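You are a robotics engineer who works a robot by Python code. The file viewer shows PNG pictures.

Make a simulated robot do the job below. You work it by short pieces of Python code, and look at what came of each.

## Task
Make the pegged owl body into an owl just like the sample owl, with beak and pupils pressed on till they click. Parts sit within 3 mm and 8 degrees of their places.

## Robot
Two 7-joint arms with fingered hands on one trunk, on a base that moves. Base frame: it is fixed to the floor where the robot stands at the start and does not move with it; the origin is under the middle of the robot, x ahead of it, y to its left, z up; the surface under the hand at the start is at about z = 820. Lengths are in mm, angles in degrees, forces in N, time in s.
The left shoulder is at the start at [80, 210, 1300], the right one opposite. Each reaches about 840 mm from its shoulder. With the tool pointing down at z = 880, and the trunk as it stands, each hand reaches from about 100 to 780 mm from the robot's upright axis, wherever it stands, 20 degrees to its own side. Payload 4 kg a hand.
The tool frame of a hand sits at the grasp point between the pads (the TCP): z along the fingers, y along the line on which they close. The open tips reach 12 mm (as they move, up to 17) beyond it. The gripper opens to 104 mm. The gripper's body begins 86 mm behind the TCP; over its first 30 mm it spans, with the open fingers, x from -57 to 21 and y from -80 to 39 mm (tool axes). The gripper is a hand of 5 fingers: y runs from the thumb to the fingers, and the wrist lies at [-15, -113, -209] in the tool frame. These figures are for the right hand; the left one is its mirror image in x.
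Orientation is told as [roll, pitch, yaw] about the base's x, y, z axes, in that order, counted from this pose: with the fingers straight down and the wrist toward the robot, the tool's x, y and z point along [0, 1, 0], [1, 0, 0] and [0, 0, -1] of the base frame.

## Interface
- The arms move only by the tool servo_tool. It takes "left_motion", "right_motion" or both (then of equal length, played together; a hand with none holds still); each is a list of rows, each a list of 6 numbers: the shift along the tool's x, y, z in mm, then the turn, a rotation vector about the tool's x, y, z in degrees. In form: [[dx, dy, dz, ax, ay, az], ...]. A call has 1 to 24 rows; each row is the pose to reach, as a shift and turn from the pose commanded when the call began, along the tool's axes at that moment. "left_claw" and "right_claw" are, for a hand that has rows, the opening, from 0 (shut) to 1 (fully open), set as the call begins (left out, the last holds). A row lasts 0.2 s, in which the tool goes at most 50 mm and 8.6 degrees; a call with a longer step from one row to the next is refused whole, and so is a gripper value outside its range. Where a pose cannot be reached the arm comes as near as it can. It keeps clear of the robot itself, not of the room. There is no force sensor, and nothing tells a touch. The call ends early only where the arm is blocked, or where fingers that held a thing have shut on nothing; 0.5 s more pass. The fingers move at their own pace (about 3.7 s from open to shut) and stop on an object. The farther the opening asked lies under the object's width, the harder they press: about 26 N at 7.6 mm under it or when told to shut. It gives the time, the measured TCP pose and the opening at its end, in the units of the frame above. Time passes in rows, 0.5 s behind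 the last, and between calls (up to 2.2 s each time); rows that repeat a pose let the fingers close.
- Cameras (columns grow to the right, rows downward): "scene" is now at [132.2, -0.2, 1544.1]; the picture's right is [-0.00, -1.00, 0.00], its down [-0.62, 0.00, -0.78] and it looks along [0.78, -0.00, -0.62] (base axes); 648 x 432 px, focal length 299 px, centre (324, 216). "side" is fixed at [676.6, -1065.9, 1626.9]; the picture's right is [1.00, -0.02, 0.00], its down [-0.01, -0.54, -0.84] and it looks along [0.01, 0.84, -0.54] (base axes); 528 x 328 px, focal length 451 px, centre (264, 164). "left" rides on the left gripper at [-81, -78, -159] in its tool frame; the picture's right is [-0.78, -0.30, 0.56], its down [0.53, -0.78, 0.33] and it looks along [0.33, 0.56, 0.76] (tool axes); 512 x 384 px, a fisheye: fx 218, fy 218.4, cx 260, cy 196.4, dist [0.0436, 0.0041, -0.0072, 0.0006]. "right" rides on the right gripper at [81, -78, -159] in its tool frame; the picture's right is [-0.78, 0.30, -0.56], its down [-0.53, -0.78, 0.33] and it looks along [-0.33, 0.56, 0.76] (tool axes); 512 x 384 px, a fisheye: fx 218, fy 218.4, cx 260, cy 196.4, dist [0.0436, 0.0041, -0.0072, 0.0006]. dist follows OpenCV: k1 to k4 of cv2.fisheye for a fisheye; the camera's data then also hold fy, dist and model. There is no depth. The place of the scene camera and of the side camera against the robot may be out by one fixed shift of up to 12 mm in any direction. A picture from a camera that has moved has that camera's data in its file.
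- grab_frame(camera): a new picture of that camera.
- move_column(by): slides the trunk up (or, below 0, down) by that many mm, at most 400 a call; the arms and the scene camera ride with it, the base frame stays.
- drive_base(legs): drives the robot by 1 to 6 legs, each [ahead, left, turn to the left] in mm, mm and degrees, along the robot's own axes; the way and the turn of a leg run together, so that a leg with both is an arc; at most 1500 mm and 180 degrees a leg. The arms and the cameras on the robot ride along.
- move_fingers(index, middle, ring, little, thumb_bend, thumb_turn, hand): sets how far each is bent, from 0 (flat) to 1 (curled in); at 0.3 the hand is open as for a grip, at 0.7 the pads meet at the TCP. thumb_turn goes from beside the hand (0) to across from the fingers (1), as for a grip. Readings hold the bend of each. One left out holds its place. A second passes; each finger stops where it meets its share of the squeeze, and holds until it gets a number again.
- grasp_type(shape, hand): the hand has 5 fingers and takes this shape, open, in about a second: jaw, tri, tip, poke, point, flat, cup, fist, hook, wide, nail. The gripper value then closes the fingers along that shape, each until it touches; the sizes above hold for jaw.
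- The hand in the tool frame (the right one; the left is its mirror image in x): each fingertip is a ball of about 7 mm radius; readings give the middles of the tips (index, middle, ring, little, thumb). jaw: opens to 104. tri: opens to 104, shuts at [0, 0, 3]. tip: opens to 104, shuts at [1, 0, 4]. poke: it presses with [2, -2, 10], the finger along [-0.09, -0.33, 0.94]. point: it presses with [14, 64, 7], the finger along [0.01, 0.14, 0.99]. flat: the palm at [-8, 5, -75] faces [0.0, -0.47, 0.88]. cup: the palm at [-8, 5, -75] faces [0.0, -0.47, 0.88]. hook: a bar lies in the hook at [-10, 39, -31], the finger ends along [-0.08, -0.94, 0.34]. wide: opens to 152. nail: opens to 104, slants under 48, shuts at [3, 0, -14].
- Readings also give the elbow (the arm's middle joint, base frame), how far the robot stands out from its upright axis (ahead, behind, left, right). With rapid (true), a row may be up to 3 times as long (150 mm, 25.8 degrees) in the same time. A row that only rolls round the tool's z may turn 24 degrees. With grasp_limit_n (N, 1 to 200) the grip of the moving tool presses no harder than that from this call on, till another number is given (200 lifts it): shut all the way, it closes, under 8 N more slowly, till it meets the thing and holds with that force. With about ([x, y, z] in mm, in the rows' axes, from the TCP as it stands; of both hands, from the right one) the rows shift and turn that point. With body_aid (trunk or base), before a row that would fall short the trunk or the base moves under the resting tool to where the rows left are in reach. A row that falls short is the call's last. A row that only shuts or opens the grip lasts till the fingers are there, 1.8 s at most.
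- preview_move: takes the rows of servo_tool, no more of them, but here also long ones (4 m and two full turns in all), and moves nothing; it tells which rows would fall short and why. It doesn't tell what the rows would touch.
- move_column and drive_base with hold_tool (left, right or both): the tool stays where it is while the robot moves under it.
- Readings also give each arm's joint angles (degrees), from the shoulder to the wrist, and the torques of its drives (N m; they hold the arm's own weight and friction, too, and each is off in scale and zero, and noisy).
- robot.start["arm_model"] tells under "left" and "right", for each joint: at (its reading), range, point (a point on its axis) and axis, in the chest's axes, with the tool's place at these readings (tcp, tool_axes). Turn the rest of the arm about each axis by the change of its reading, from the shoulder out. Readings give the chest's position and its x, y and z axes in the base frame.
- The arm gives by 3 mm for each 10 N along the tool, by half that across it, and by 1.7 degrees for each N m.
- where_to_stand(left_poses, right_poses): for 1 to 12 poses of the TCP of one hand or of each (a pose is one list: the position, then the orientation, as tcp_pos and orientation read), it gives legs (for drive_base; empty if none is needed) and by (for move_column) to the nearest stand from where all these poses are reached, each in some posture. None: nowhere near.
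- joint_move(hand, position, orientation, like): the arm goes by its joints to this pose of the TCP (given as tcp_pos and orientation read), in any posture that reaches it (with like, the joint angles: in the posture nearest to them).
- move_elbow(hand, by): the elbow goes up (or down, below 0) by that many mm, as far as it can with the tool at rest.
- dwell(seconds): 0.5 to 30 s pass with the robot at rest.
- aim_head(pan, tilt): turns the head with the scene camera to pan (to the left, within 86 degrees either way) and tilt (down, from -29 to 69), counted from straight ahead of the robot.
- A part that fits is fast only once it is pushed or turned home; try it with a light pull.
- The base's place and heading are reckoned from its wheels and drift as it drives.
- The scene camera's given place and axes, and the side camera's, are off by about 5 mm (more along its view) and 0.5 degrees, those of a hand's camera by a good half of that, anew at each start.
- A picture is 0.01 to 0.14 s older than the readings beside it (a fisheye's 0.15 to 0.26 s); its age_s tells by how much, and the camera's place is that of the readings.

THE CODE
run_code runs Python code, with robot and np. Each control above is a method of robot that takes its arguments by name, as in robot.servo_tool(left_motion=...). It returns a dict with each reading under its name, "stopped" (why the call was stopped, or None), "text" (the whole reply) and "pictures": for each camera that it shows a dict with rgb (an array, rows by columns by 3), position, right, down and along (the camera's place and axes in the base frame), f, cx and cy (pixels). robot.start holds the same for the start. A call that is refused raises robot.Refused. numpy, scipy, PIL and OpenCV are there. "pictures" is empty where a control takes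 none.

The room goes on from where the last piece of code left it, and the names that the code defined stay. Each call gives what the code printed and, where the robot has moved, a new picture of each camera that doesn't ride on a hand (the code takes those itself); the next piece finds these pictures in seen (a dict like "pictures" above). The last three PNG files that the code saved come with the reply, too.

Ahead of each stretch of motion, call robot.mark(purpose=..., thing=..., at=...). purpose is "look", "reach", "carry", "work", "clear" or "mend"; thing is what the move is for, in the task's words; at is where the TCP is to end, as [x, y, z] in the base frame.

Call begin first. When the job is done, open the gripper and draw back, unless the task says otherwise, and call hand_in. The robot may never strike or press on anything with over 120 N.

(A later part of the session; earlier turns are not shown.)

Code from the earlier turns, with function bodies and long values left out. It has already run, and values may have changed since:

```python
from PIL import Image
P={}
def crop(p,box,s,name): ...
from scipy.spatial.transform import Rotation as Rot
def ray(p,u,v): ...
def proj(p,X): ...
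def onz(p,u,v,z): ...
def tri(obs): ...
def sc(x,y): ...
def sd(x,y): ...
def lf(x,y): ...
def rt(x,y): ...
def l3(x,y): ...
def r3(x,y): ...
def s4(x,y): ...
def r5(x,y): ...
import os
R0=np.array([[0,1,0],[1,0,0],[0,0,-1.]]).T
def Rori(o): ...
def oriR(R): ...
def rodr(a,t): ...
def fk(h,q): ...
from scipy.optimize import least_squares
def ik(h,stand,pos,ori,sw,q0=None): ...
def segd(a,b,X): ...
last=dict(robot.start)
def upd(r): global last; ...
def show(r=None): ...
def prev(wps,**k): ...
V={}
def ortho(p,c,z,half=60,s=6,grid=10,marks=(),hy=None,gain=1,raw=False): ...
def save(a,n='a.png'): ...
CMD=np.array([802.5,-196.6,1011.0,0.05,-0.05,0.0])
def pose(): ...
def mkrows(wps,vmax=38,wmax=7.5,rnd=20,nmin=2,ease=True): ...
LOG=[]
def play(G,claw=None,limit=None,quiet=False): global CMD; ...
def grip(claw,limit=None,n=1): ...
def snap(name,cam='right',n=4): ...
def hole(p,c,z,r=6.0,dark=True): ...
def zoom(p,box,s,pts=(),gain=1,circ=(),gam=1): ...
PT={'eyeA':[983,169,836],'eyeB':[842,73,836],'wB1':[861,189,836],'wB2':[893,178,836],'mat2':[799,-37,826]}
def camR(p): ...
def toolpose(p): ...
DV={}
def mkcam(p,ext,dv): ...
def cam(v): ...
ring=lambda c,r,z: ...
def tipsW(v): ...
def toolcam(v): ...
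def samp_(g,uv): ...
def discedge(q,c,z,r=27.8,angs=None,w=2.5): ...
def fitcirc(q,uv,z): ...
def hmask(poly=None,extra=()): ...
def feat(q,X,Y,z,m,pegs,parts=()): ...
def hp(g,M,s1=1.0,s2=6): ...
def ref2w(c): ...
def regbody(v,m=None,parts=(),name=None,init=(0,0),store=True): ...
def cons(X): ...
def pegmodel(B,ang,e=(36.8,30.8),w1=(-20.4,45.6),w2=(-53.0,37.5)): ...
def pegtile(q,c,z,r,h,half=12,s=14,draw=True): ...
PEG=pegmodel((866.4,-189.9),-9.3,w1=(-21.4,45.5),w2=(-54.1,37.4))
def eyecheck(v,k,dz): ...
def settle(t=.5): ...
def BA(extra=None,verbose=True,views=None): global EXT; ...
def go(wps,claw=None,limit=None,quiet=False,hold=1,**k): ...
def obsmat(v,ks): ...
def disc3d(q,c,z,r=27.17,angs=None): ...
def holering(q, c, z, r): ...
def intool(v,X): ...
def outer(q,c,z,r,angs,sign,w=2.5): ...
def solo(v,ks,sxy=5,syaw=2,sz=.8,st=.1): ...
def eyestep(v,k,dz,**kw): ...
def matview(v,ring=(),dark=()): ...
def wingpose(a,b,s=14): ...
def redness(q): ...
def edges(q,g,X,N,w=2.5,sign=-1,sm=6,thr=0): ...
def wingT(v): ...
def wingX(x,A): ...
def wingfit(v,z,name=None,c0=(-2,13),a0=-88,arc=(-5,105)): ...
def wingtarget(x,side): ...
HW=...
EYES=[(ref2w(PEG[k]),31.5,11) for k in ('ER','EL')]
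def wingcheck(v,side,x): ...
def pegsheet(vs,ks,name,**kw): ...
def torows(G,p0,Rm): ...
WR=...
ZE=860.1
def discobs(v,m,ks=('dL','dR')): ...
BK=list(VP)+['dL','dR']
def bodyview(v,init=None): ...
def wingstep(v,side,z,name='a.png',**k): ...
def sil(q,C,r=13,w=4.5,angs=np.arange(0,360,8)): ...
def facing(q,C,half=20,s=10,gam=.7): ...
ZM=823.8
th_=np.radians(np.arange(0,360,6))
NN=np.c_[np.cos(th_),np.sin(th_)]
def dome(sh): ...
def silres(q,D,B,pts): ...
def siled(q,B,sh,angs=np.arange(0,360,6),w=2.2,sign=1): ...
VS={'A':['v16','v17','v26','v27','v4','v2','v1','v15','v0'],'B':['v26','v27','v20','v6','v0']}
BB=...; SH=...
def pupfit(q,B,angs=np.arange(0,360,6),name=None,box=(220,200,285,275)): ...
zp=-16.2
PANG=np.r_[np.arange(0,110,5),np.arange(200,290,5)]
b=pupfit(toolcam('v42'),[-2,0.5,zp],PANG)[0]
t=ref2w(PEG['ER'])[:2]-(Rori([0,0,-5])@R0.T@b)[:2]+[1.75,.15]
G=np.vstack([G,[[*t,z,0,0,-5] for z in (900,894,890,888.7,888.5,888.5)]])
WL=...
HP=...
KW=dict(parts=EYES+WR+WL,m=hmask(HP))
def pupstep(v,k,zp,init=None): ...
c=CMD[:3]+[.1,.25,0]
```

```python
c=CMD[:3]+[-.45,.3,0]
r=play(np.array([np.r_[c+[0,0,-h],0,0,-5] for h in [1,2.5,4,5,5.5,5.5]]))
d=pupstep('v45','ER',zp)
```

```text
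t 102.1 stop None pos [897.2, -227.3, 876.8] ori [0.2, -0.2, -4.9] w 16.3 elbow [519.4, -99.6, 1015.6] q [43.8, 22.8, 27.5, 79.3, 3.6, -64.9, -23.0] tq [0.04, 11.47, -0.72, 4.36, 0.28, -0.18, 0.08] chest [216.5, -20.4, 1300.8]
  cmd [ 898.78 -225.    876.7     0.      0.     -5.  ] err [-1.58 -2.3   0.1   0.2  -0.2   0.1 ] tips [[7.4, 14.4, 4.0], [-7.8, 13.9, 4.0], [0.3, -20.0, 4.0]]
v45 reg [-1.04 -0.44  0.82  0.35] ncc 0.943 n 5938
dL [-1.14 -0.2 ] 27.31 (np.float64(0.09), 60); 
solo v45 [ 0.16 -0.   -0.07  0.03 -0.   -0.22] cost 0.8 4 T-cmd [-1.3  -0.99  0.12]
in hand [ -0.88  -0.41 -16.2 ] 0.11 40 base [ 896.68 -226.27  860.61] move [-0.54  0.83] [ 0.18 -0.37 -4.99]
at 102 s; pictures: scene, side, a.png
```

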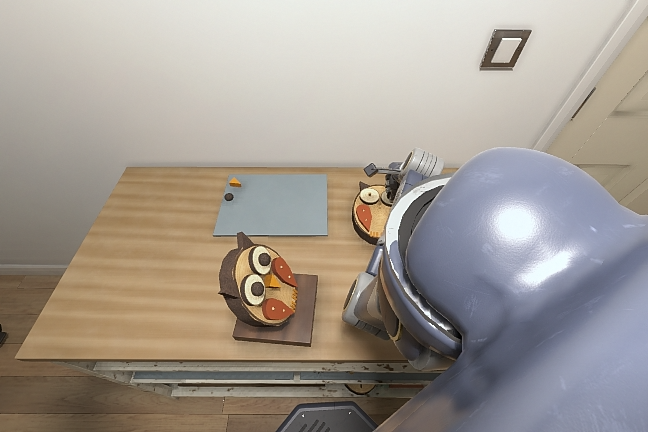

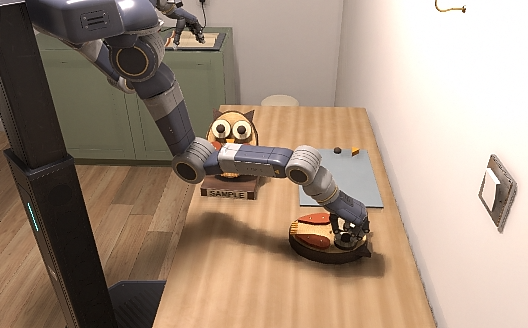

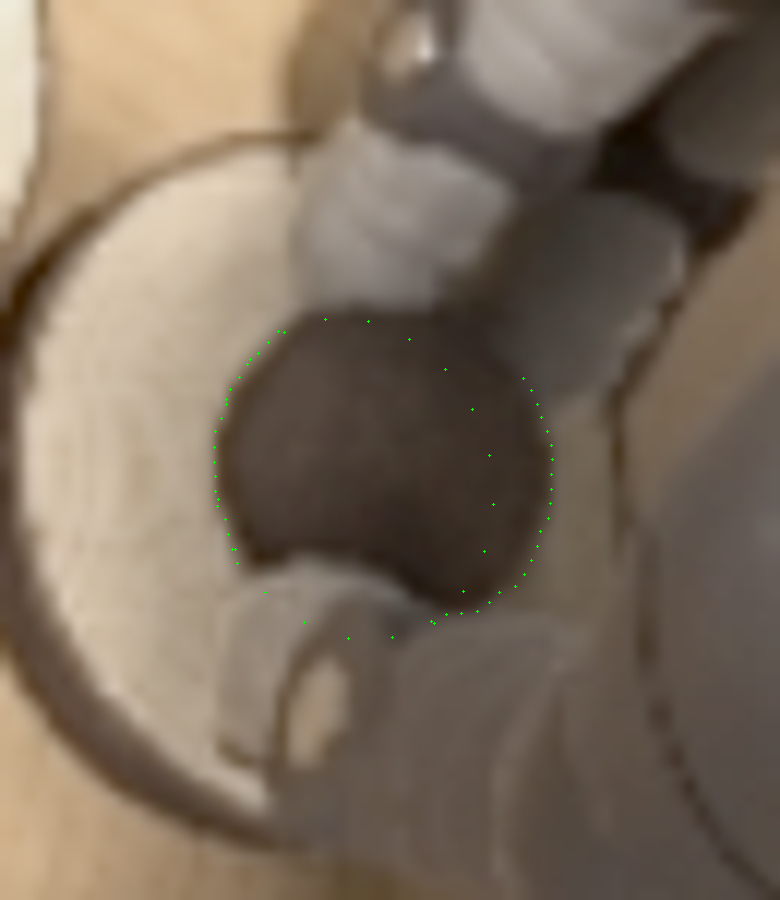

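```python
robot.mark(purpose='work',thing='pupil',at=[898,-226,884])
r=grip(.34,limit=30)
def puph(v,k,name='a.png',angs=np.arange(0,360,5),box=None):
    q=cam(v);pg=ref2w(PEG[k]);B=np.r_[pg[:2],ZE+1]
    u=proj(q,B).astype(int);box=box or (u[0]-32,u[1]-36,u[0]+33,u[1]+36)
    b,md,n=pupfit(q,B,angs,name,box);dd=(b+[0,0,4]-q['position']);s_=dd[:2]/-dd[2];off=b[:2]-pg[:2];h=off@s_/(s_@s_)
    print(v,k,'offset',off,'slope',s_,'gap over eye',round(1+h,2),'across',round(float(off[0]*s_[1]-off[1]*s_[0])/np.linalg.norm(s_),2),md,n)
KW['m']=hmask(HW)
bodyview('v46');puph('v46','ER',angs=np.arange(0,300,5))
s=snap('sd46','side',n=8);save(zoom(s,(315,210,375,260),14),'b.png')
```

```text
t 103.6 stop None pos [896.6, -226.4, 876.0] ori [0.2, -0.2, -4.9] w 35.3 elbow [520.2, -101.4, 1017.5] q [43.8, 22.7, 27.5, 79.3, 3.7, -64.9, -23.0] tq [0.57, 13.9, -0.61, 5.36, 0.32, 0.85, 0.05] chest [216.3, -20.1, 1300.7]
  cmd [ 898.78 -225.    876.7     0.      0.     -5.  ] err [-2.18 -1.4  -0.7   0.2  -0.2   0.1 ] tips [[8.7, 25.1, 4.1], [-8.9, 25.0, 4.3], [0.3, -26.2, 3.0]]
v46 reg [ 0.38 -0.31  0.87  0.06] ncc 0.948 n 5567
dL [ 0.43 -0.21] 27.26 (np.float64(0.12), 52); 
solo v46 [-0.28  0.24 -0.17  0.01 -0.   -0.08] cost 0.5 3 T-cmd [-2.37 -0.32 -0.8 ]
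v46 ER offset [ 0.82 -0.64] slope [ 0.43 -0.53] gap over eye 2.48 across -0.23 0.22 60
at 104 s; pictures: scene, side, a.png, b.png
```

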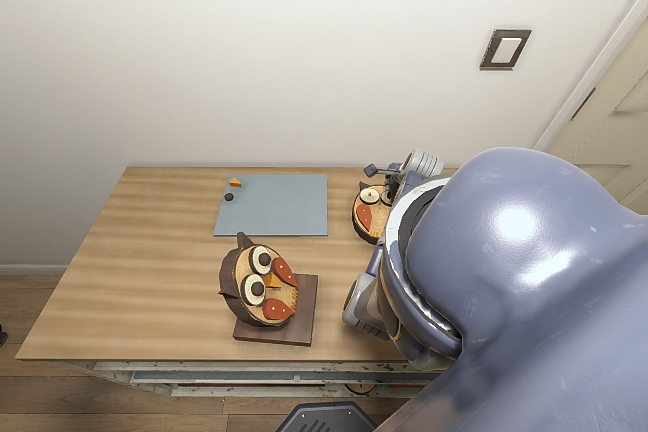

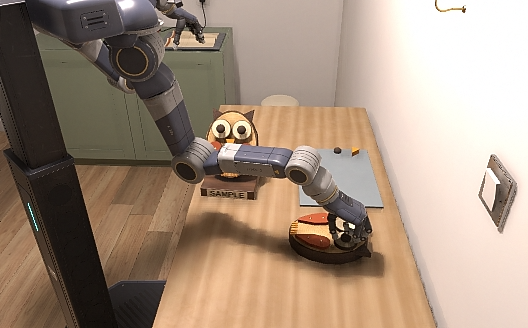

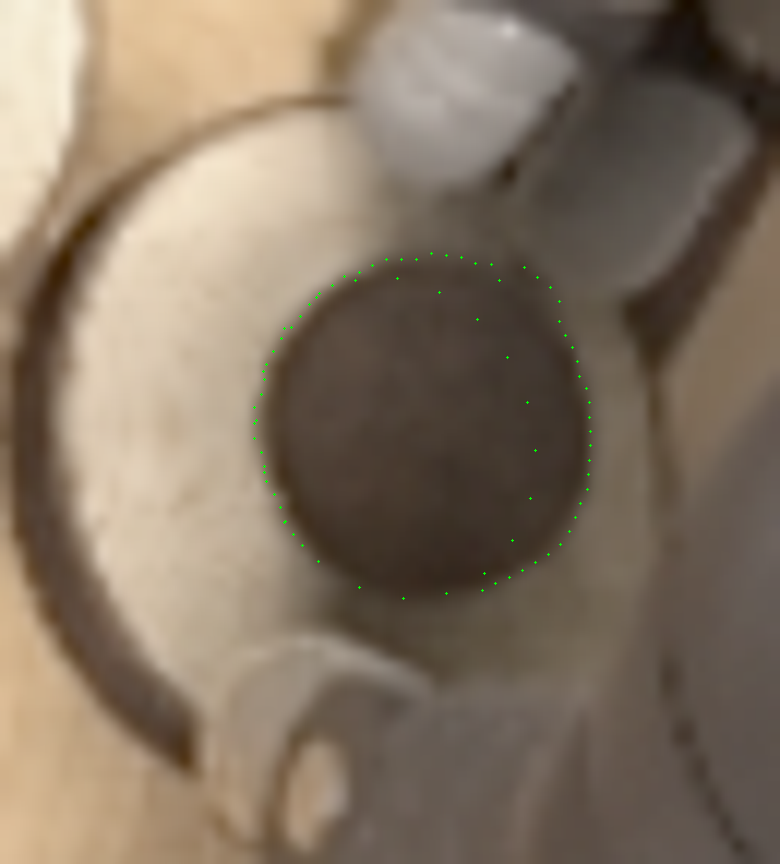

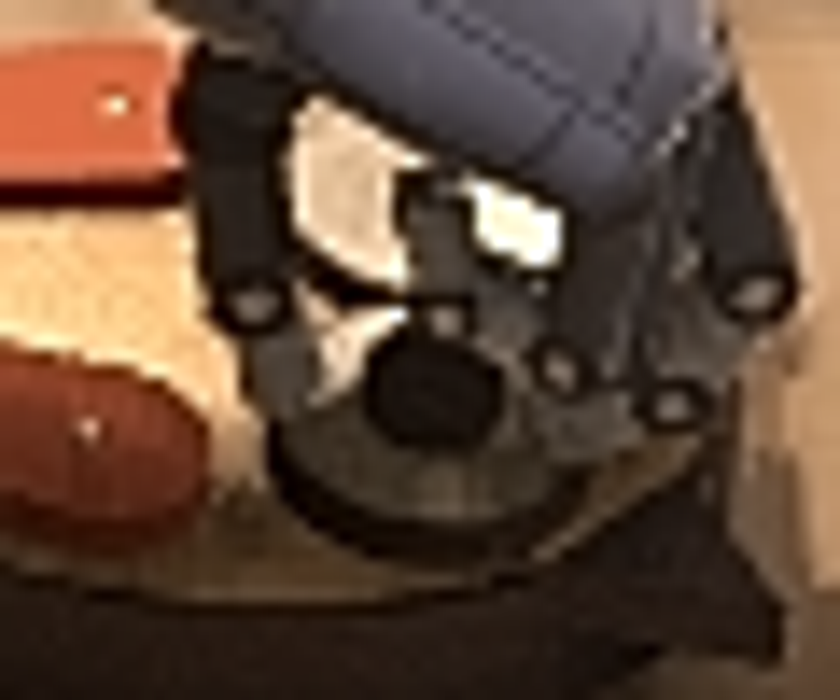

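```python
c=CMD[:2].copy()
r=play(np.array([[*c,z,0,0,-5] for z in (886,897)]),quiet=True)
r=grip(0,limit=30);tq0=np.array(r['right_joint torques'])
snap('v47')
def force(tq0=None):
    q=np.array(last['right_joint angles']);J=np.array([(fk('right',q+np.eye(7)[i]*.05)[0]-fk('right',q-np.eye(7)[i]*.05)[0])/np.radians(.1)/1000 for i in range(7)])
    w=1/np.array([.4,.8,.3,.4,.15,.15,.1]);F=np.linalg.lstsq(J*w[:,None],(np.array(last['right_joint torques'])-tq0)*w,rcond=None)[0];return np.array(last['chest axes']).T@F
r=play(np.array([[*c,z,0,0,-5] for z in (894,891,888,886,884,883,883)]));print('force by hand',force(tq0))
bodyview('v48')
save(np.hstack([zoom(cam(v),(205,195,290,285),9,gam=.6) for v in ('v47','v48')]),'a.png')
s=snap('sd48','side',n=8);save(zoom(s,(315,210,375,260),14),'b.png')
```

```text
t 106.4 stop None pos [897.0, -227.3, 894.3] ori [0.2, -0.1, -4.9] w 0.0 elbow [523.9, -104.9, 1022.0] q [44.0, 23.9, 27.3, 81.7, 3.1, -68.4, -22.8] tq [0.44, 14.62, -0.77, 5.71, 0.42, 0.89, 0.07] chest [216.6, -20.3, 1300.7]
  cmd [ 898.78 -225.    897.      0.      0.     -5.  ] err [-1.78 -2.3  -2.7   0.2  -0.1   0.1 ] tips [[8.5, 4.2, 4.4], [-8.8, 4.2, 3.1], [0.5, -1.3, 2.1]]
t 108.1 stop None pos [894.8, -225.7, 889.8] ori [-0.1, -0.2, -5.1] w 0.0 elbow [521.6, -100.3, 1018.0] q [43.7, 23.5, 27.3, 80.7, 2.7, -67.0, -22.4] tq [-1.69, 10.14, -1.42, 1.29, 0.89, 0.84, 0.16] chest [212.9, -20.4, 1299.5]
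  cmd [ 898.78 -225.    883.      0.      0.     -5.  ] err [-3.98 -0.7   6.8  -0.1  -0.2  -0.1 ] tips [[9.9, 2.7, 3.0], [-9.0, 3.1, 2.0], [0.7, 0.6, 1.3]]
force by hand [  7.82   2.21 -13.36]
v48 reg [0.7  0.38 0.72 0.11] ncc 0.95 n 5713
dL [0.67 0.46] 27.24 (np.float64(0.1), 60); 
solo v48 [-1.07 -0.15  0.07  0.01 -0.   -0.08] cost 0.4 4 T-cmd [-4.14 -0.87  6.46]
at 108 s; pictures: scene, side, a.png, b.png
```

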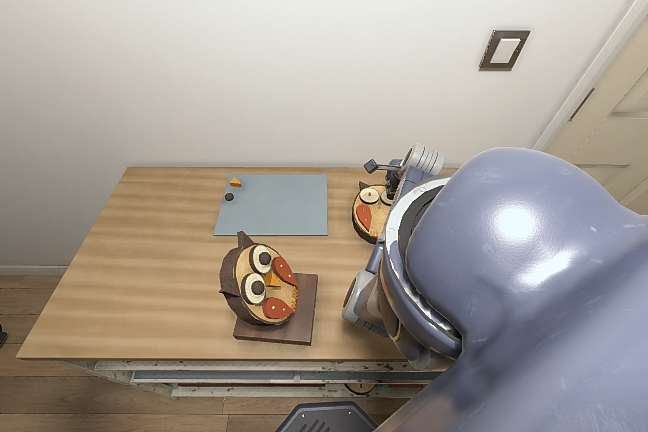

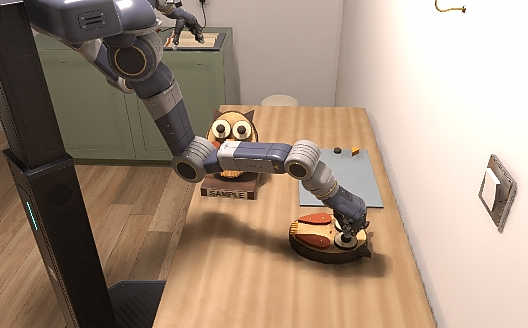

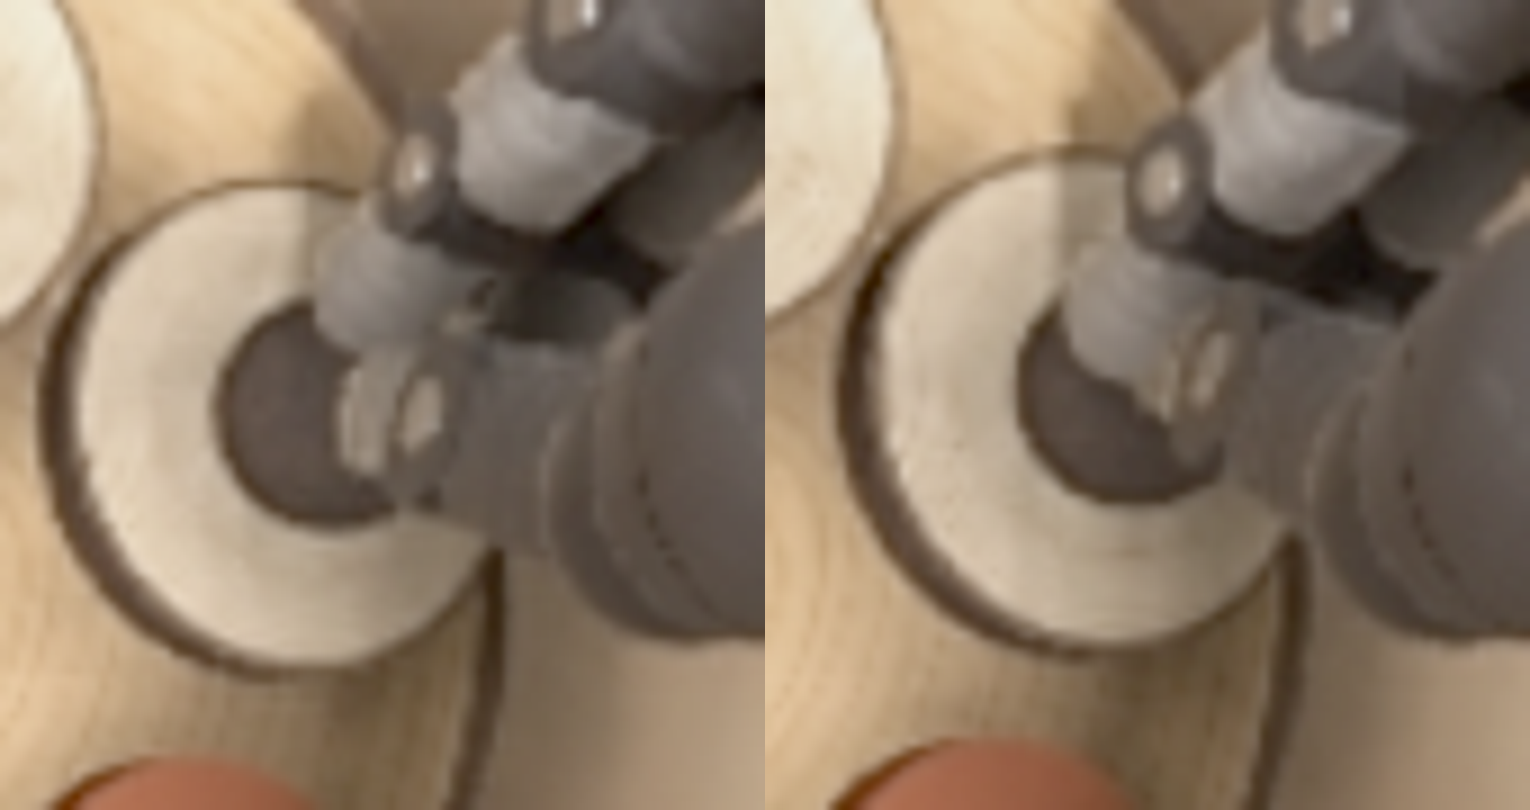

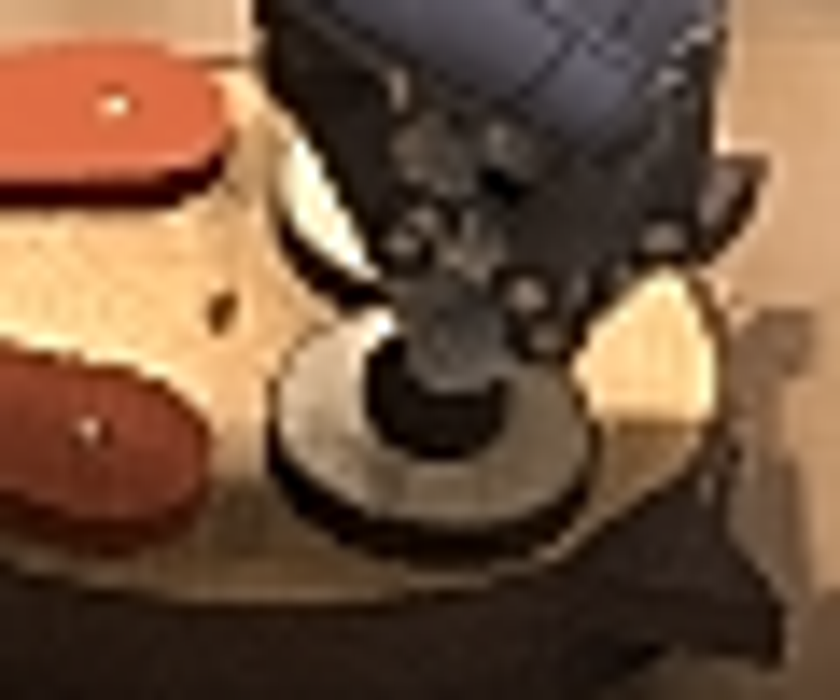

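```python
DV['v47']=np.zeros(6);KW['m']=hmask(HP+[4,0]);regbody('v47',**KW);discobs('v47',KW['m']);solo('v47',BK,syaw=.3)
regbody('v48',**KW);discobs('v48',KW['m']);solo('v48',BK,syaw=.3)
puph('v46','ER',None,np.arange(200,360,4));puph('v47','ER','a.png',np.arange(200,360,4));puph('v48','ER','b.png',np.arange(225,370,4))
```

```text
v47 reg [0.   0.86 0.55 0.44] ncc 0.931 n 6442
dL [-0.17  0.96] 27.17 (np.float64(0.11), 60); dR [0.38 1.11] 27.11 (np.float64(0.14), 32); 
solo v47 [-0.27 -0.98  0.21  0.01  0.01 -0.25] cost 2.8 5 T-cmd [-1.81 -2.07 -2.18]
v48 reg [0.02 0.04 0.75 0.15] ncc 0.924 n 6291
dL [-0.01  0.06] 27.25 (np.float64(0.1), 60); dR [0.26 0.39] 26.9 (np.float64(0.1), 28); 
solo v48 [-1.23 -0.26  0.14 -0.   -0.02 -0.21] cost 3.9 5 T-cmd [-4.3  -0.98  6.53]
v46 ER offset [ 0.72 -0.78] slope [ 0.43 -0.53] gap over eye 2.56 across -0.07 0.11 40
v47 ER offset [ 0.6  -0.71] slope [ 0.38 -0.47] gap over eye 2.56 across -0.02 0.18 40
v48 ER offset [ 0.75 -0.7 ] slope [ 0.4  -0.49] gap over eye 2.6 across -0.14 0.16 37
at 108 s; pictures: a.png, b.png
```

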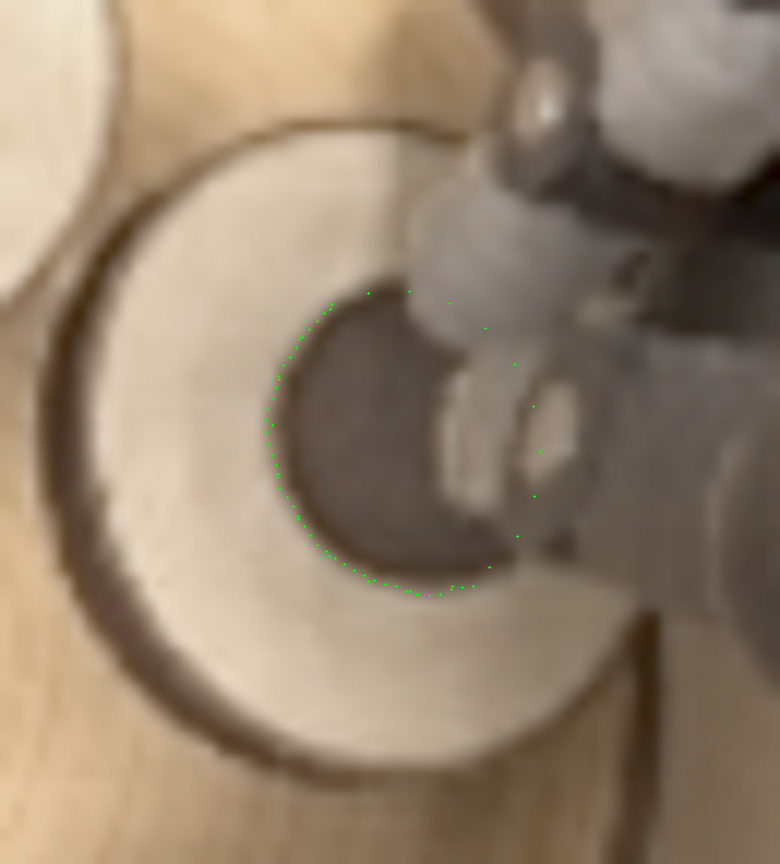

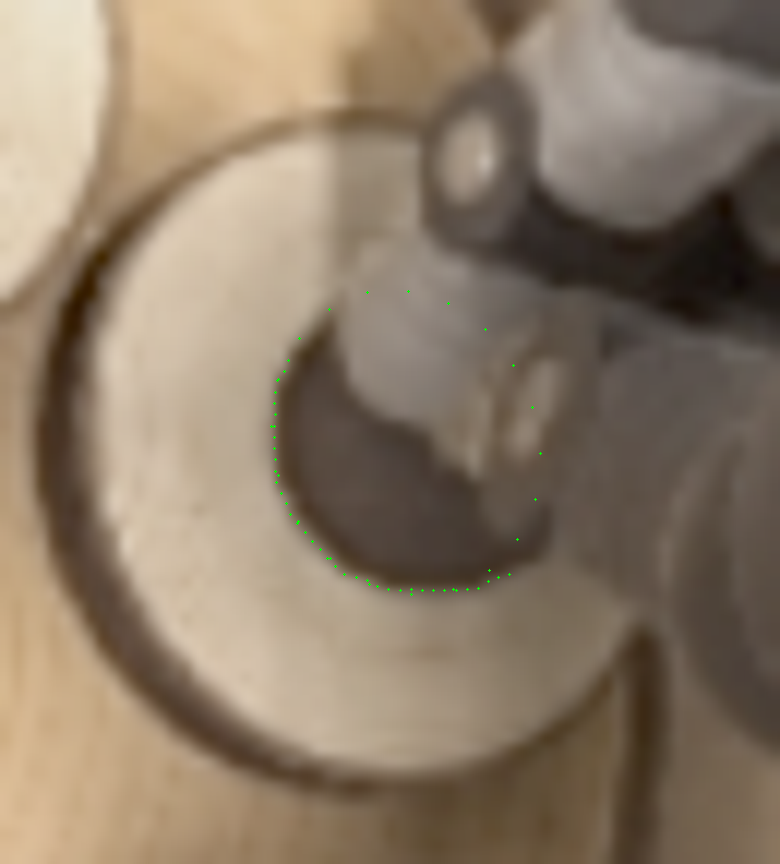

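```python
c=CMD[:3].copy()
r=play(np.array([np.r_[c+np.array([-3.5,-.6,-6])*s_,0,0,-5] for s_ in (.3,.6,.85,1,1)]));print('force by hand',force(tq0))
bodyview('v49');puph('v49','ER','a.png',np.arange(230,365,4))
```

```text
t 109.2 stop None pos [894.1, -226.1, 888.8] ori [0.0, -0.8, -5.1] w 0.0 elbow [517.6, -103.3, 1016.0] q [43.7, 22.9, 27.3, 81.1, 3.3, -66.3, -22.6] tq [-0.56, 2.6, -0.39, -1.33, -0.27, -0.83, -0.06] chest [212.9, -19.9, 1299.5]
  cmd [ 895.28 -225.6   877.      0.      0.     -5.  ] err [-1.18 -0.5  11.8   0.   -0.8  -0.1 ] tips [[9.9, 2.7, 3.0], [-9.0, 3.1, 2.0], [0.4, 1.9, 1.1]]
force by hand [  1.54   1.15 -19.81]
v49 reg [-0.05  1.03  0.3   0.29] ncc 0.924 n 6223
dL [-0.39  1.11] 27.13 (np.float64(0.09), 60); dR [0.16 1.54] 27.0 (np.float64(0.05), 27); 
solo v49 [-0.55 -2.01  0.76  0.02 -0.   -0.23] cost 4.0 5 T-cmd [-1.42 -0.41 12.1 ]
v49 ER offset [ 0.62 -0.54] slope [ 0.42 -0.49] gap over eye 2.26 across -0.12 0.15 34
at 109 s; pictures: scene, side, a.png
```

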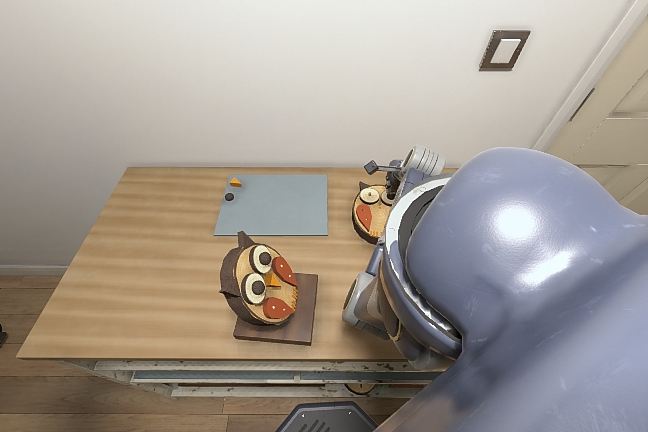

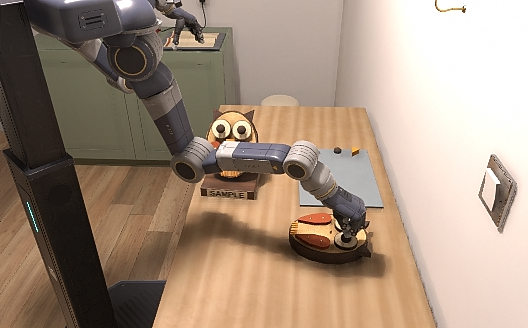

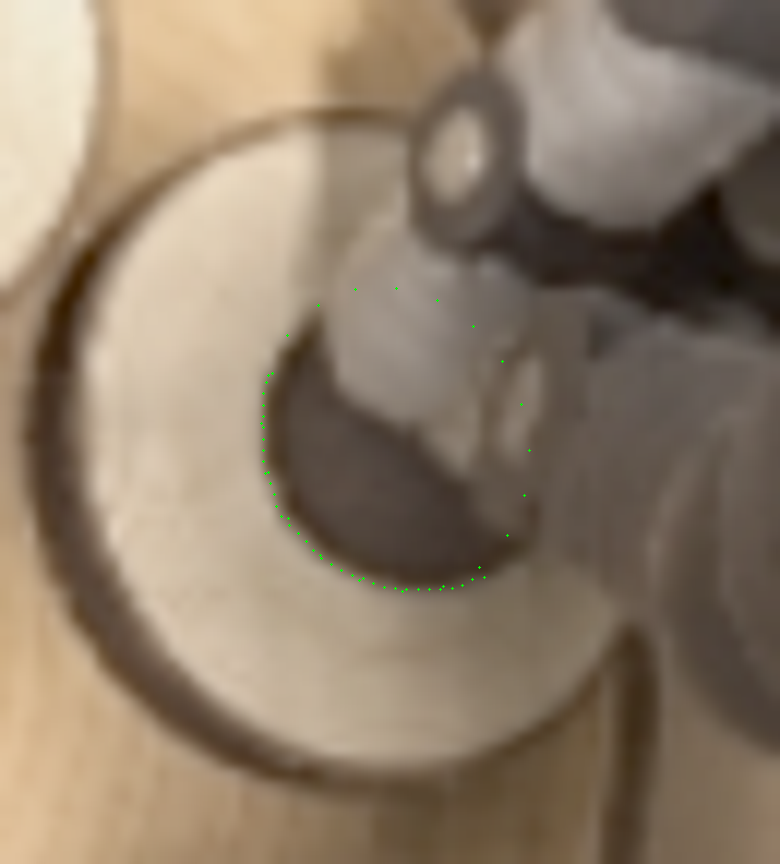

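```python
c=CMD[:3].copy()
r=play(np.array([np.r_[c+np.array([-2.5,-.4,-7])*s_,0,0,-5] for s_ in (.3,.6,.85,1,1)]));print('force by hand',force(tq0))
bodyview('v50');puph('v50','ER','a.png',np.arange(230,365,4))
```

```text
t 110.3 stop None pos [893.9, -226.1, 888.7] ori [-0.1, -1.3, -5.2] w 0.0 elbow [515.5, -99.1, 1016.5] q [43.7, 22.6, 27.4, 81.1, 3.7, -65.6, -22.7] tq [-0.11, -3.21, 0.2, -4.27, -1.23, -2.0, -0.17] chest [210.7, -18.1, 1299.8]
  cmd [ 892.78 -226.    870.      0.      0.     -5.  ] err [ 1.12 -0.1  18.7  -0.1  -1.3  -0.2 ] tips [[9.9, 2.7, 3.0], [-9.0, 3.1, 2.0], [0.4, 1.9, 1.1]]
force by hand [ -1.01   0.36 -27.52]
v50 reg [-0.7  -2.06  0.54  0.08] ncc 0.927 n 6286
dL [-0.97 -1.99] 27.2 (np.float64(0.1), 60); dR [-0.49 -1.79] 27.09 (np.float64(0.1), 28); 
solo v50 [-0.01  0.01  0.34  0.04  0.   -0.13] cost 3.2 5 T-cmd [ 0.83  0.02 19.12]
v50 ER offset [ 0.67 -0.53] slope [ 0.43 -0.5 ] gap over eye 2.28 across -0.16 0.11 34
at 110 s; pictures: scene, side, a.png
```

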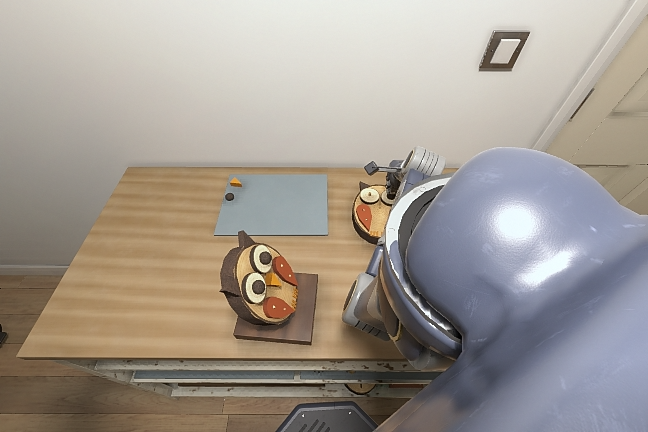

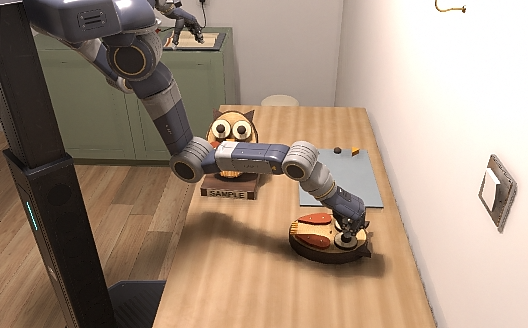

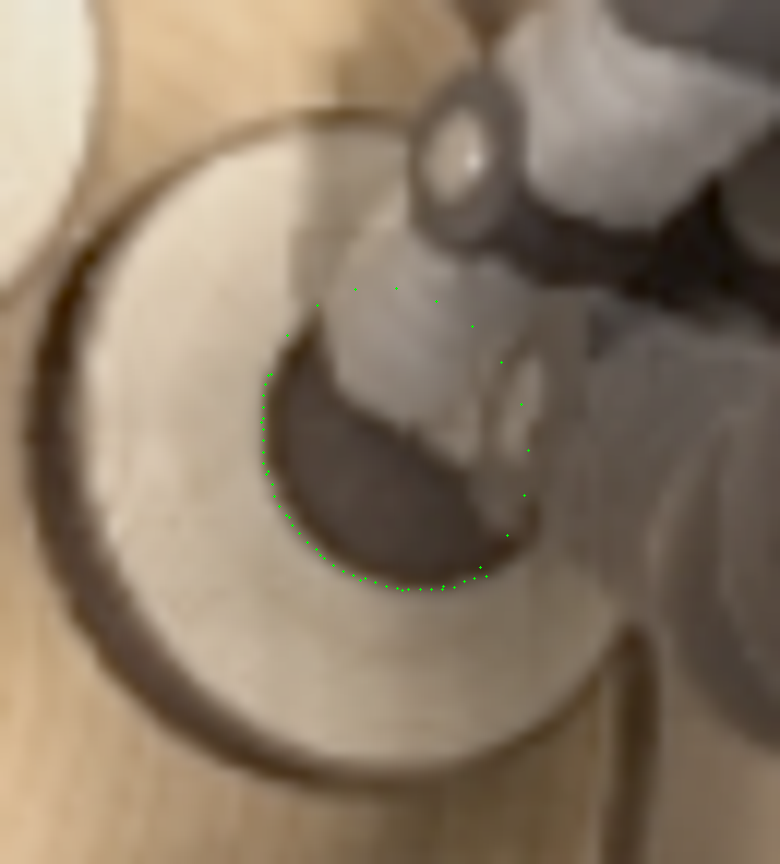

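```python
def framecam(p,O,Rf):
    q=dict(p);q.update(position=Rf.T@(p['position']-O),right=Rf.T@p['right'],down=Rf.T@p['down'],along=Rf.T@p['along']);return q
wp=[tri([lf(*a),rt(*b)])[0] for a,b in [((654,663),(472,370)),((713,699),(472,458)),((776,892),(270,484)),((811,879),(316,553))]]
wp=np.array(wp);print(wp,np.linalg.norm(wp[0]-wp[1]),np.linalg.norm(wp[0]-wp[2]))
uu=(wp[0]+wp[2]-wp[1]-wp[3]);uu/=np.linalg.norm(uu);vv=wp[2]+wp[3]-wp[0]-wp[1];vv-=uu*(uu@vv);vv/=np.linalg.norm(vv);Rf=np.c_[uu,vv,np.cross(uu,vv)];print(Rf)
O=(wp[0]+wp[2])/2+21.6*uu-10*Rf[:,2]
MODEL={'R1':(-21.6,-45.9,10.3),'R2':(-54.5,-37.7,10.3),'L1':(-21.6,45.9,10.3),'L2':(-54.5,37.7,10.3),'ER':(37.1,-31,10),'EL':(37.1,31,10)}
SC={}
for nm,fn,px in [('left',lf,[(654,663),(713,699),(776,892),(811,879)]),('right',rt,[(472,370),(472,458),(270,484),(316,553)])]:
    ob={k:np.array(fn(*a)[1:]) for k,a in zip(MODEL,px)};x=np.zeros(6)
    if nm=='left': ob['ER']=np.array(lf(563,663)[1:]);ob['EL']=np.array(lf(645,835)[1:])
    else: ob['ER']=np.array(rt(408,233)[1:]);ob['EL']=np.array(rt(255,297)[1:])
    mk=lambda x:framecam(P[nm],O+x[:3],Rot.from_rotvec(np.radians(x[3:])).as_matrix()@Rf)
    ed={}
    for it in range(3):
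        def f(x):
            q=mk(x);r=[(proj(q,np.array(MODEL[k]))-u)/(.4 if k[0]!='E' else 2) for k,u in ob.items()]+[x/[6,6,6,2,2,2]]
            for k,uv in ed.items(): X=np.array([onz(q,*u,10) for u in uv]);r.append((np.linalg.norm(X[:,:2]-MODEL[k][:2],axis=1)-27.1)/1.)
            return np.concatenate(r)
        s=least_squares(f,x,loss='soft_l1');x=s.x;q=mk(x)
        ed={k:discedge(q,MODEL[k],10,w=4) for k in ('ER','EL')}
    SC[nm]=q;print(nm,x,s.cost)
    ims=[]
    for k in ('EL','ER'):
        c=fitcirc(q,ed[k],10)[0];B=np.r_[c[:2],11.];u=proj(q,B).astype(int);box=(u[0]-24,u[1]-24,u[0]+24,u[1]+24)
        b,md,n=pupfit(q,B,name='t.png',box=box);ims.append(np.array(Image.open('t.png')));dd=(b+[0,0,4]-q['position']);s_=dd[:2]/-dd[2];off=b[:2]-c[:2]
        print(k,c,'slope',s_,'gap',1+off@s_/(s_@s_),'across',(off[0]*s_[1]-off[1]*s_[0])/np.linalg.norm(s_),md,n)
    save(np.hstack(ims),nm+'.png')
os.remove('t.png')
save(np.hstack([ortho(SC[n],[-5,0],15,half=35,hy=30,s=10,grid=5) for n in SC]),'c.png')
```

```text
[[635.67  61.38 947.18]
 [625.75  46.69 918.68]
 [546.51  74.38 946.18]
 [551.51  57.46 919.86]] 33.56602413907515 90.10545006181428
[[ 0.08 -0.99 -0.12]
 [ 0.5   0.15 -0.85]
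 [ 0.86  0.    0.5 ]]
left [ 0.76 -0.39 -0.73 -0.56 -0.16 -0.11] 18.54597102421487
EL [36.8  30.54 27.46] slope [-1.96 -0.95] gap 1.0546802703146188 across 0.2845779868230417 0.15 59
ER [ 37.2  -30.69  27.23] slope [-1.96 -1.42] gap 1.3119398235562785 across -0.10251040770944984 0.14 60
right [ 0.78  1.45 -2.5   0.67 -0.03  0.97] 24.536336076893882
EL [37.01 30.6  27.28] slope [-0.26 -0.54] gap 0.910773161387596 across -0.41725324857516716 0.18 60
ER [ 37.05 -30.53  27.51] slope [-0.26 -0.72] gap 1.9932911175616737 across -0.2234478974221683 0.29 60
at 110 s; pictures: left.png, right.png, c.png
```

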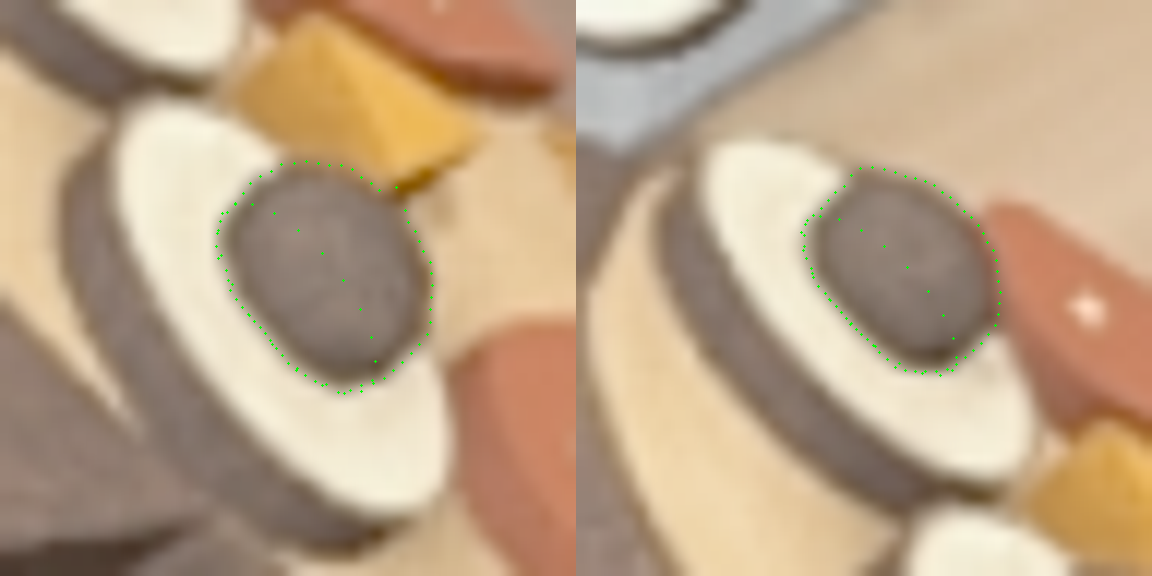

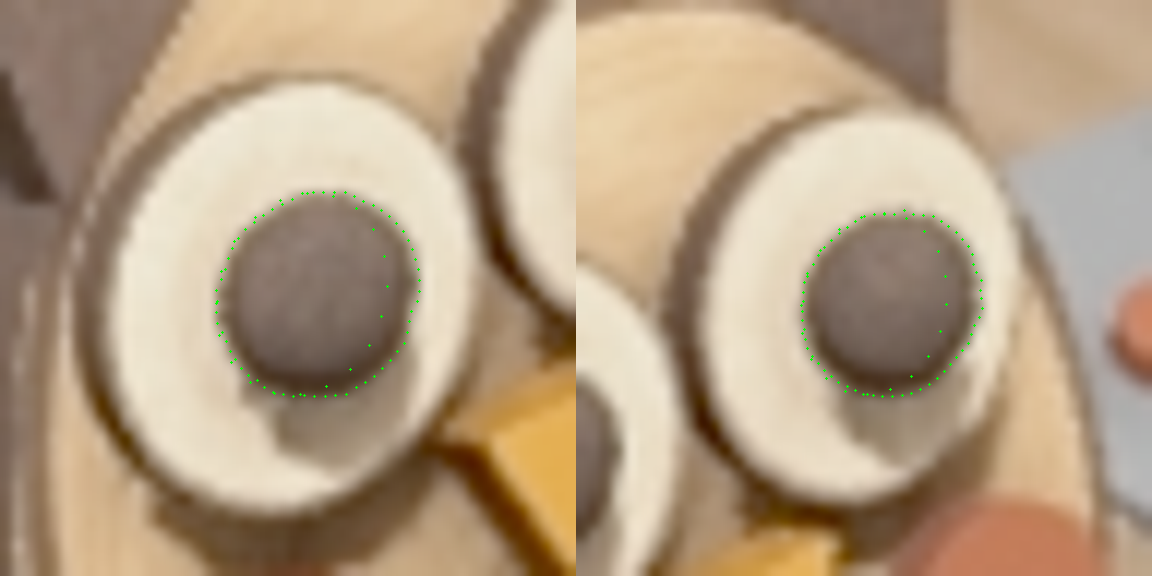

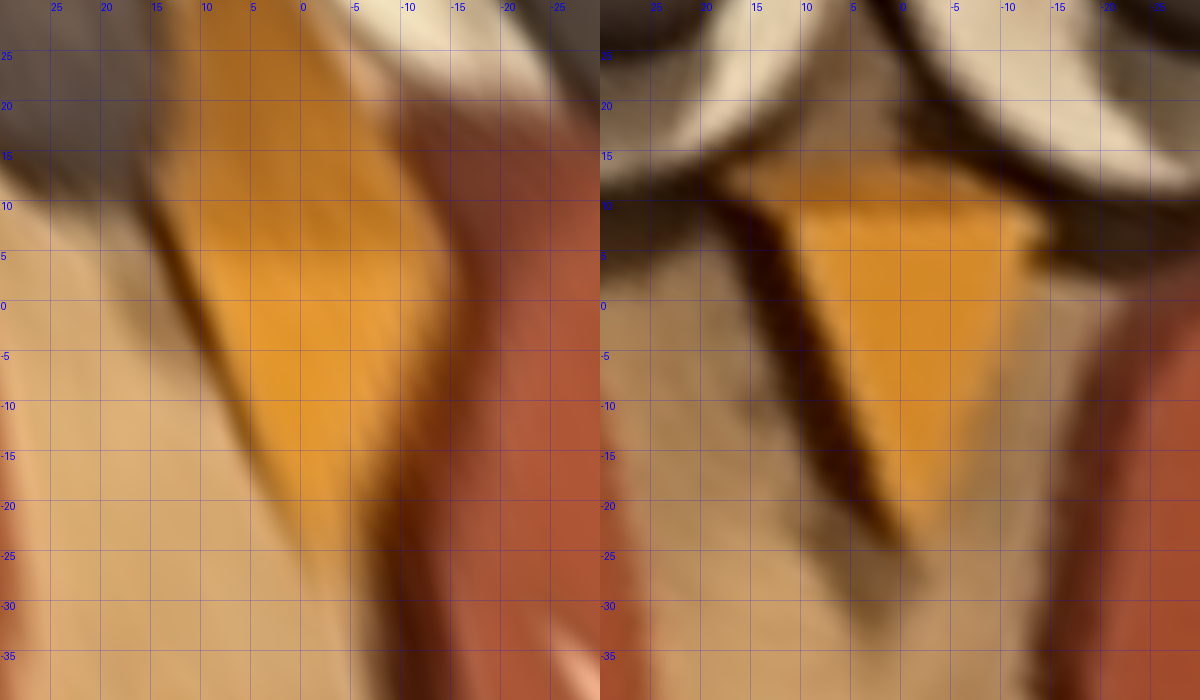

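```python
c=CMD[:3].copy()
r=play(np.array([np.r_[c+np.array([-2.5,-.4,-9])*s_,0,0,-5] for s_ in (.3,.6,.85,1,1)]));print('force by hand',force(tq0))
bodyview('v51');puph('v51','ER','a.png',np.arange(230,365,4))
```

```text
STOPPED time: 111.4
left_tcp_pos: [424.6, 502.4, 1123.4]
left_orientation: [-0.2, 0.1, 45.2]
left_gripper_width: 103.8
left_shape: jaw
left_bend: [0.3, 0.3, 0.3, 0.3, 0.3, 0.97]
left_fingertips: [[-6.1, 58.4, 3.1], [11.5, 59.3, 3.9], [27.5, 59.8, -0.1], [42.7, 57.1, -18.8], [0.0, -59.5, 1.5]]
left_joint angles: [6.6, 43.1, -4.2, 105.7, 4.7, -111.6, 0.6]
left_joint torques: [0.24, 11.32, 0.58, 2.96, -0.25, 0.78, 0.18]
left_elbow: [241.1, 335.0, 1068.9]
right_tcp_pos: [893.2, -226.9, 888.5]
right_orientation: [0.1, -2.3, -5.3]
right_gripper_width: 0.0
right_shape: tri
right_bend: [0.71, 0.71, 1.0, 1.0, 0.7, 1.0]
right_fingertips: [[9.9, 2.7, 3.0], [-9.0, 3.1, 2.0], [-26.1, -5.1, -65.5], [-37.3, -5.7, -71.0], [1.6, 2.2, 1.0]]
right_joint angles: [43.7, 22.1, 27.5, 81.0, 4.5, -64.2, -22.9]
right_joint torques: [0.45, -12.51, 0.9, -10.0, -2.59, -3.76, -0.41]
right_elbow: [515.3, -99.3, 1015.8]
right joints allow a turn about the tool's z of: [140.0, -100.0]
trunk travel left (down, up): [-675.0, 165.0]
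robot x, y, heading: [214.8, -22.4, 45.2]
stands out: [597.0, 270.0, 288.0, 681.0]
chest position: [208.1, -17.8, 1300.0]
chest axes: [[0.7052, 0.709, 0.0011], [-0.709, 0.7052, -0.0051], [-0.0044, 0.0028, 1.0]]
head pan, tilt: [-48.0, 52.1]
t 111.4 stop None pos [893.2, -226.9, 888.5] ori [0.1, -2.3, -5.3] w 0.0 elbow [515.3, -99.3, 1015.8] q [43.7, 22.1, 27.5, 81.0, 4.5, -64.2, -22.9] tq [0.45, -12.51, 0.9, -10.0, -2.59, -3.76, -0.41] chest [208.1, -17.8, 1300.0]
  cmd [ 893.2 -226.9  888.5    0.1   -2.3   -5.3] err [0. 0. 0. 0. 0. 0.] tips [[9.9, 2.7, 3.0], [-9.0, 3.1, 2.0], [1.6, 2.2, 1.0]]
force by hand [ -2.38  -0.69 -42.52]
v51 reg [0.55 1.36 0.57 0.41] ncc 0.93 n 6191
dL [0.36 1.52] 27.24 (np.float64(0.11), 60); dR [0.81 1.93] 26.92 (np.float64(0.09), 27); 
solo v51 [-0.88 -1.48  0.35  0.01 -0.02 -0.3 ] cost 4.5 5 T-cmd [-0.3   0.95  0.56]
v51 ER offset [ 0.49 -0.51] slope [ 0.45 -0.5 ] gap over eye 2.05 across -0.02 0.09 34
at 111 s; pictures: scene, side, a.png
```

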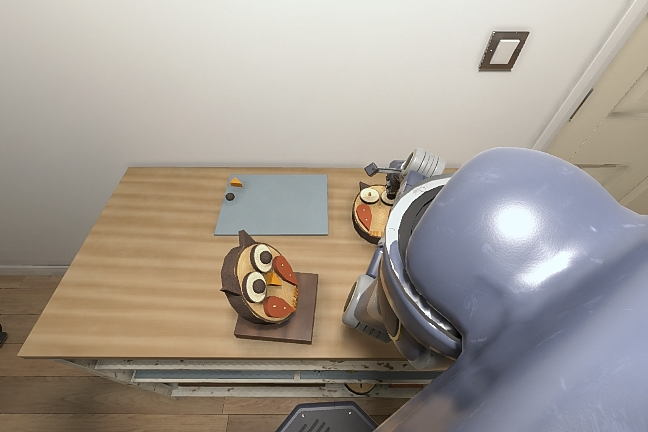

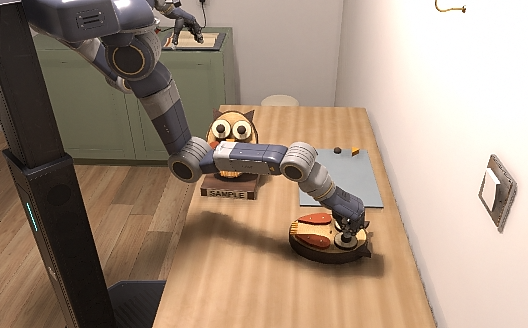

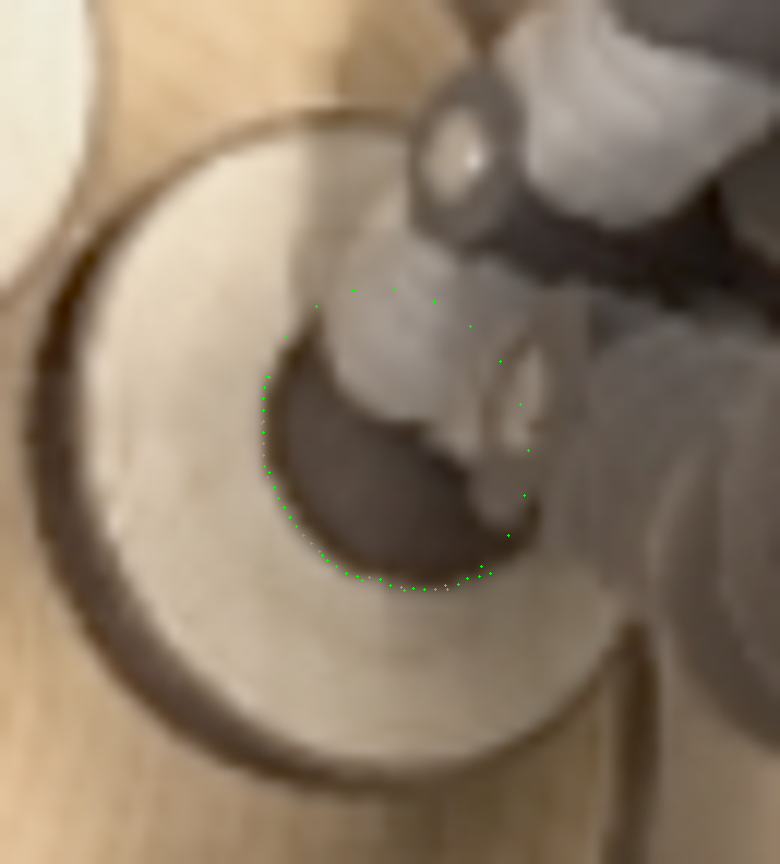

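```python
CMD=LOG[-1][0].copy();print(CMD)
def play(G,claw=None,limit=None,quiet=False):
    global CMD
    G=np.array(G,float)
    for i in range(0,len(G),24):
        g=G[i:i+24];a={}
        if claw is not None and i==0:a['right_claw']=float(claw)
        if limit is not None and i==0:a['grasp_limit_n']=limit
        r=upd(robot.servo_tool(right_motion=torows(g,*pose()),**a))
        CMD=g[-1].copy()
        m=np.r_[r['right_tcp_pos'],r['right_orientation']]
        LOG.append((CMD.copy(),m,r))
        if r['stopped'] or 'short' in r['text']:
            print(r['text']);raise RuntimeError('call ended early')
    if not quiet: show(r);print('  cmd',CMD,'err',m-CMD,'tips',[r['right_fingertips'][i] for i in (0,1,4)])
    return r
c=np.array([899.0,-225.2])
a=CMD[:3].copy();b=np.r_[c,892]
r=play([np.r_[a+(b-a)*s_,0,0,-5] for s_ in (.3,.65,1)]+[[*c,897,0,0,-5]])
r=grip(.34)
KW['m']=hmask(HP+[4,0]);bodyview('v52',(0,0));puph('v52','ER','a.png',np.arange(200,360,4));puph('v52','ER',None)
```

```text
[ 890.28 -226.4   861.      0.      0.     -5.  ]
t 112.7 stop None pos [895.8, -225.9, 896.0] ori [-0.1, 0.2, -4.9] w 0.0 elbow [527.8, -101.5, 1020.5] q [44.0, 24.1, 27.2, 81.6, 2.6, -68.8, -22.5] tq [0.64, 15.17, -0.71, 5.8, 0.39, 0.81, 0.06] chest [216.6, -21.0, 1300.5]
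  cmd [ 899.  -225.2  897.     0.     0.    -5. ] err [-3.2 -0.7 -1.  -0.1  0.2  0.1] tips [[9.9, 2.7, 3.0], [-9.0, 3.1, 2.0], [1.3, 2.7, 1.0]]
t 113.8 stop None pos [896.2, -226.0, 895.6] ori [-0.1, 0.2, -5.0] w 35.7 elbow [525.2, -103.2, 1018.0] q [44.0, 24.1, 27.2, 81.5, 2.6, -68.7, -22.5] tq [0.45, 14.41, -0.74, 5.71, 0.42, 0.91, 0.06] chest [217.0, -21.0, 1300.6]
  cmd [ 899.  -225.2  897.     0.     0.    -5. ] err [-2.8 -0.8 -1.4 -0.1  0.2  0. ] tips [[8.7, 25.1, 3.6], [-9.2, 25.0, 5.3], [-0.3, -25.8, 2.8]]
v52 reg [0.96 0.66 0.59 0.4 ] ncc 0.907 n 6460
dL [0.79 0.72] 27.24 (np.float64(0.16), 60); dR [1.5  0.66] 27.31 (np.float64(0.14), 31); 
solo v52 [-1.19 -0.75  0.08  0.02  0.02 -0.22] cost 5.7 5 T-cmd [-1.85 -1.24 -2.05]
v52 ER offset [ 0.46 -0.42] slope [ 0.37 -0.47] gap over eye 2.02 across -0.1 0.19 40
v52 ER offset [ 0.39 -0.17] slope [ 0.37 -0.47] gap over eye 1.64 across -0.2 0.21 72
at 114 s; pictures: scene, side, a.png
```

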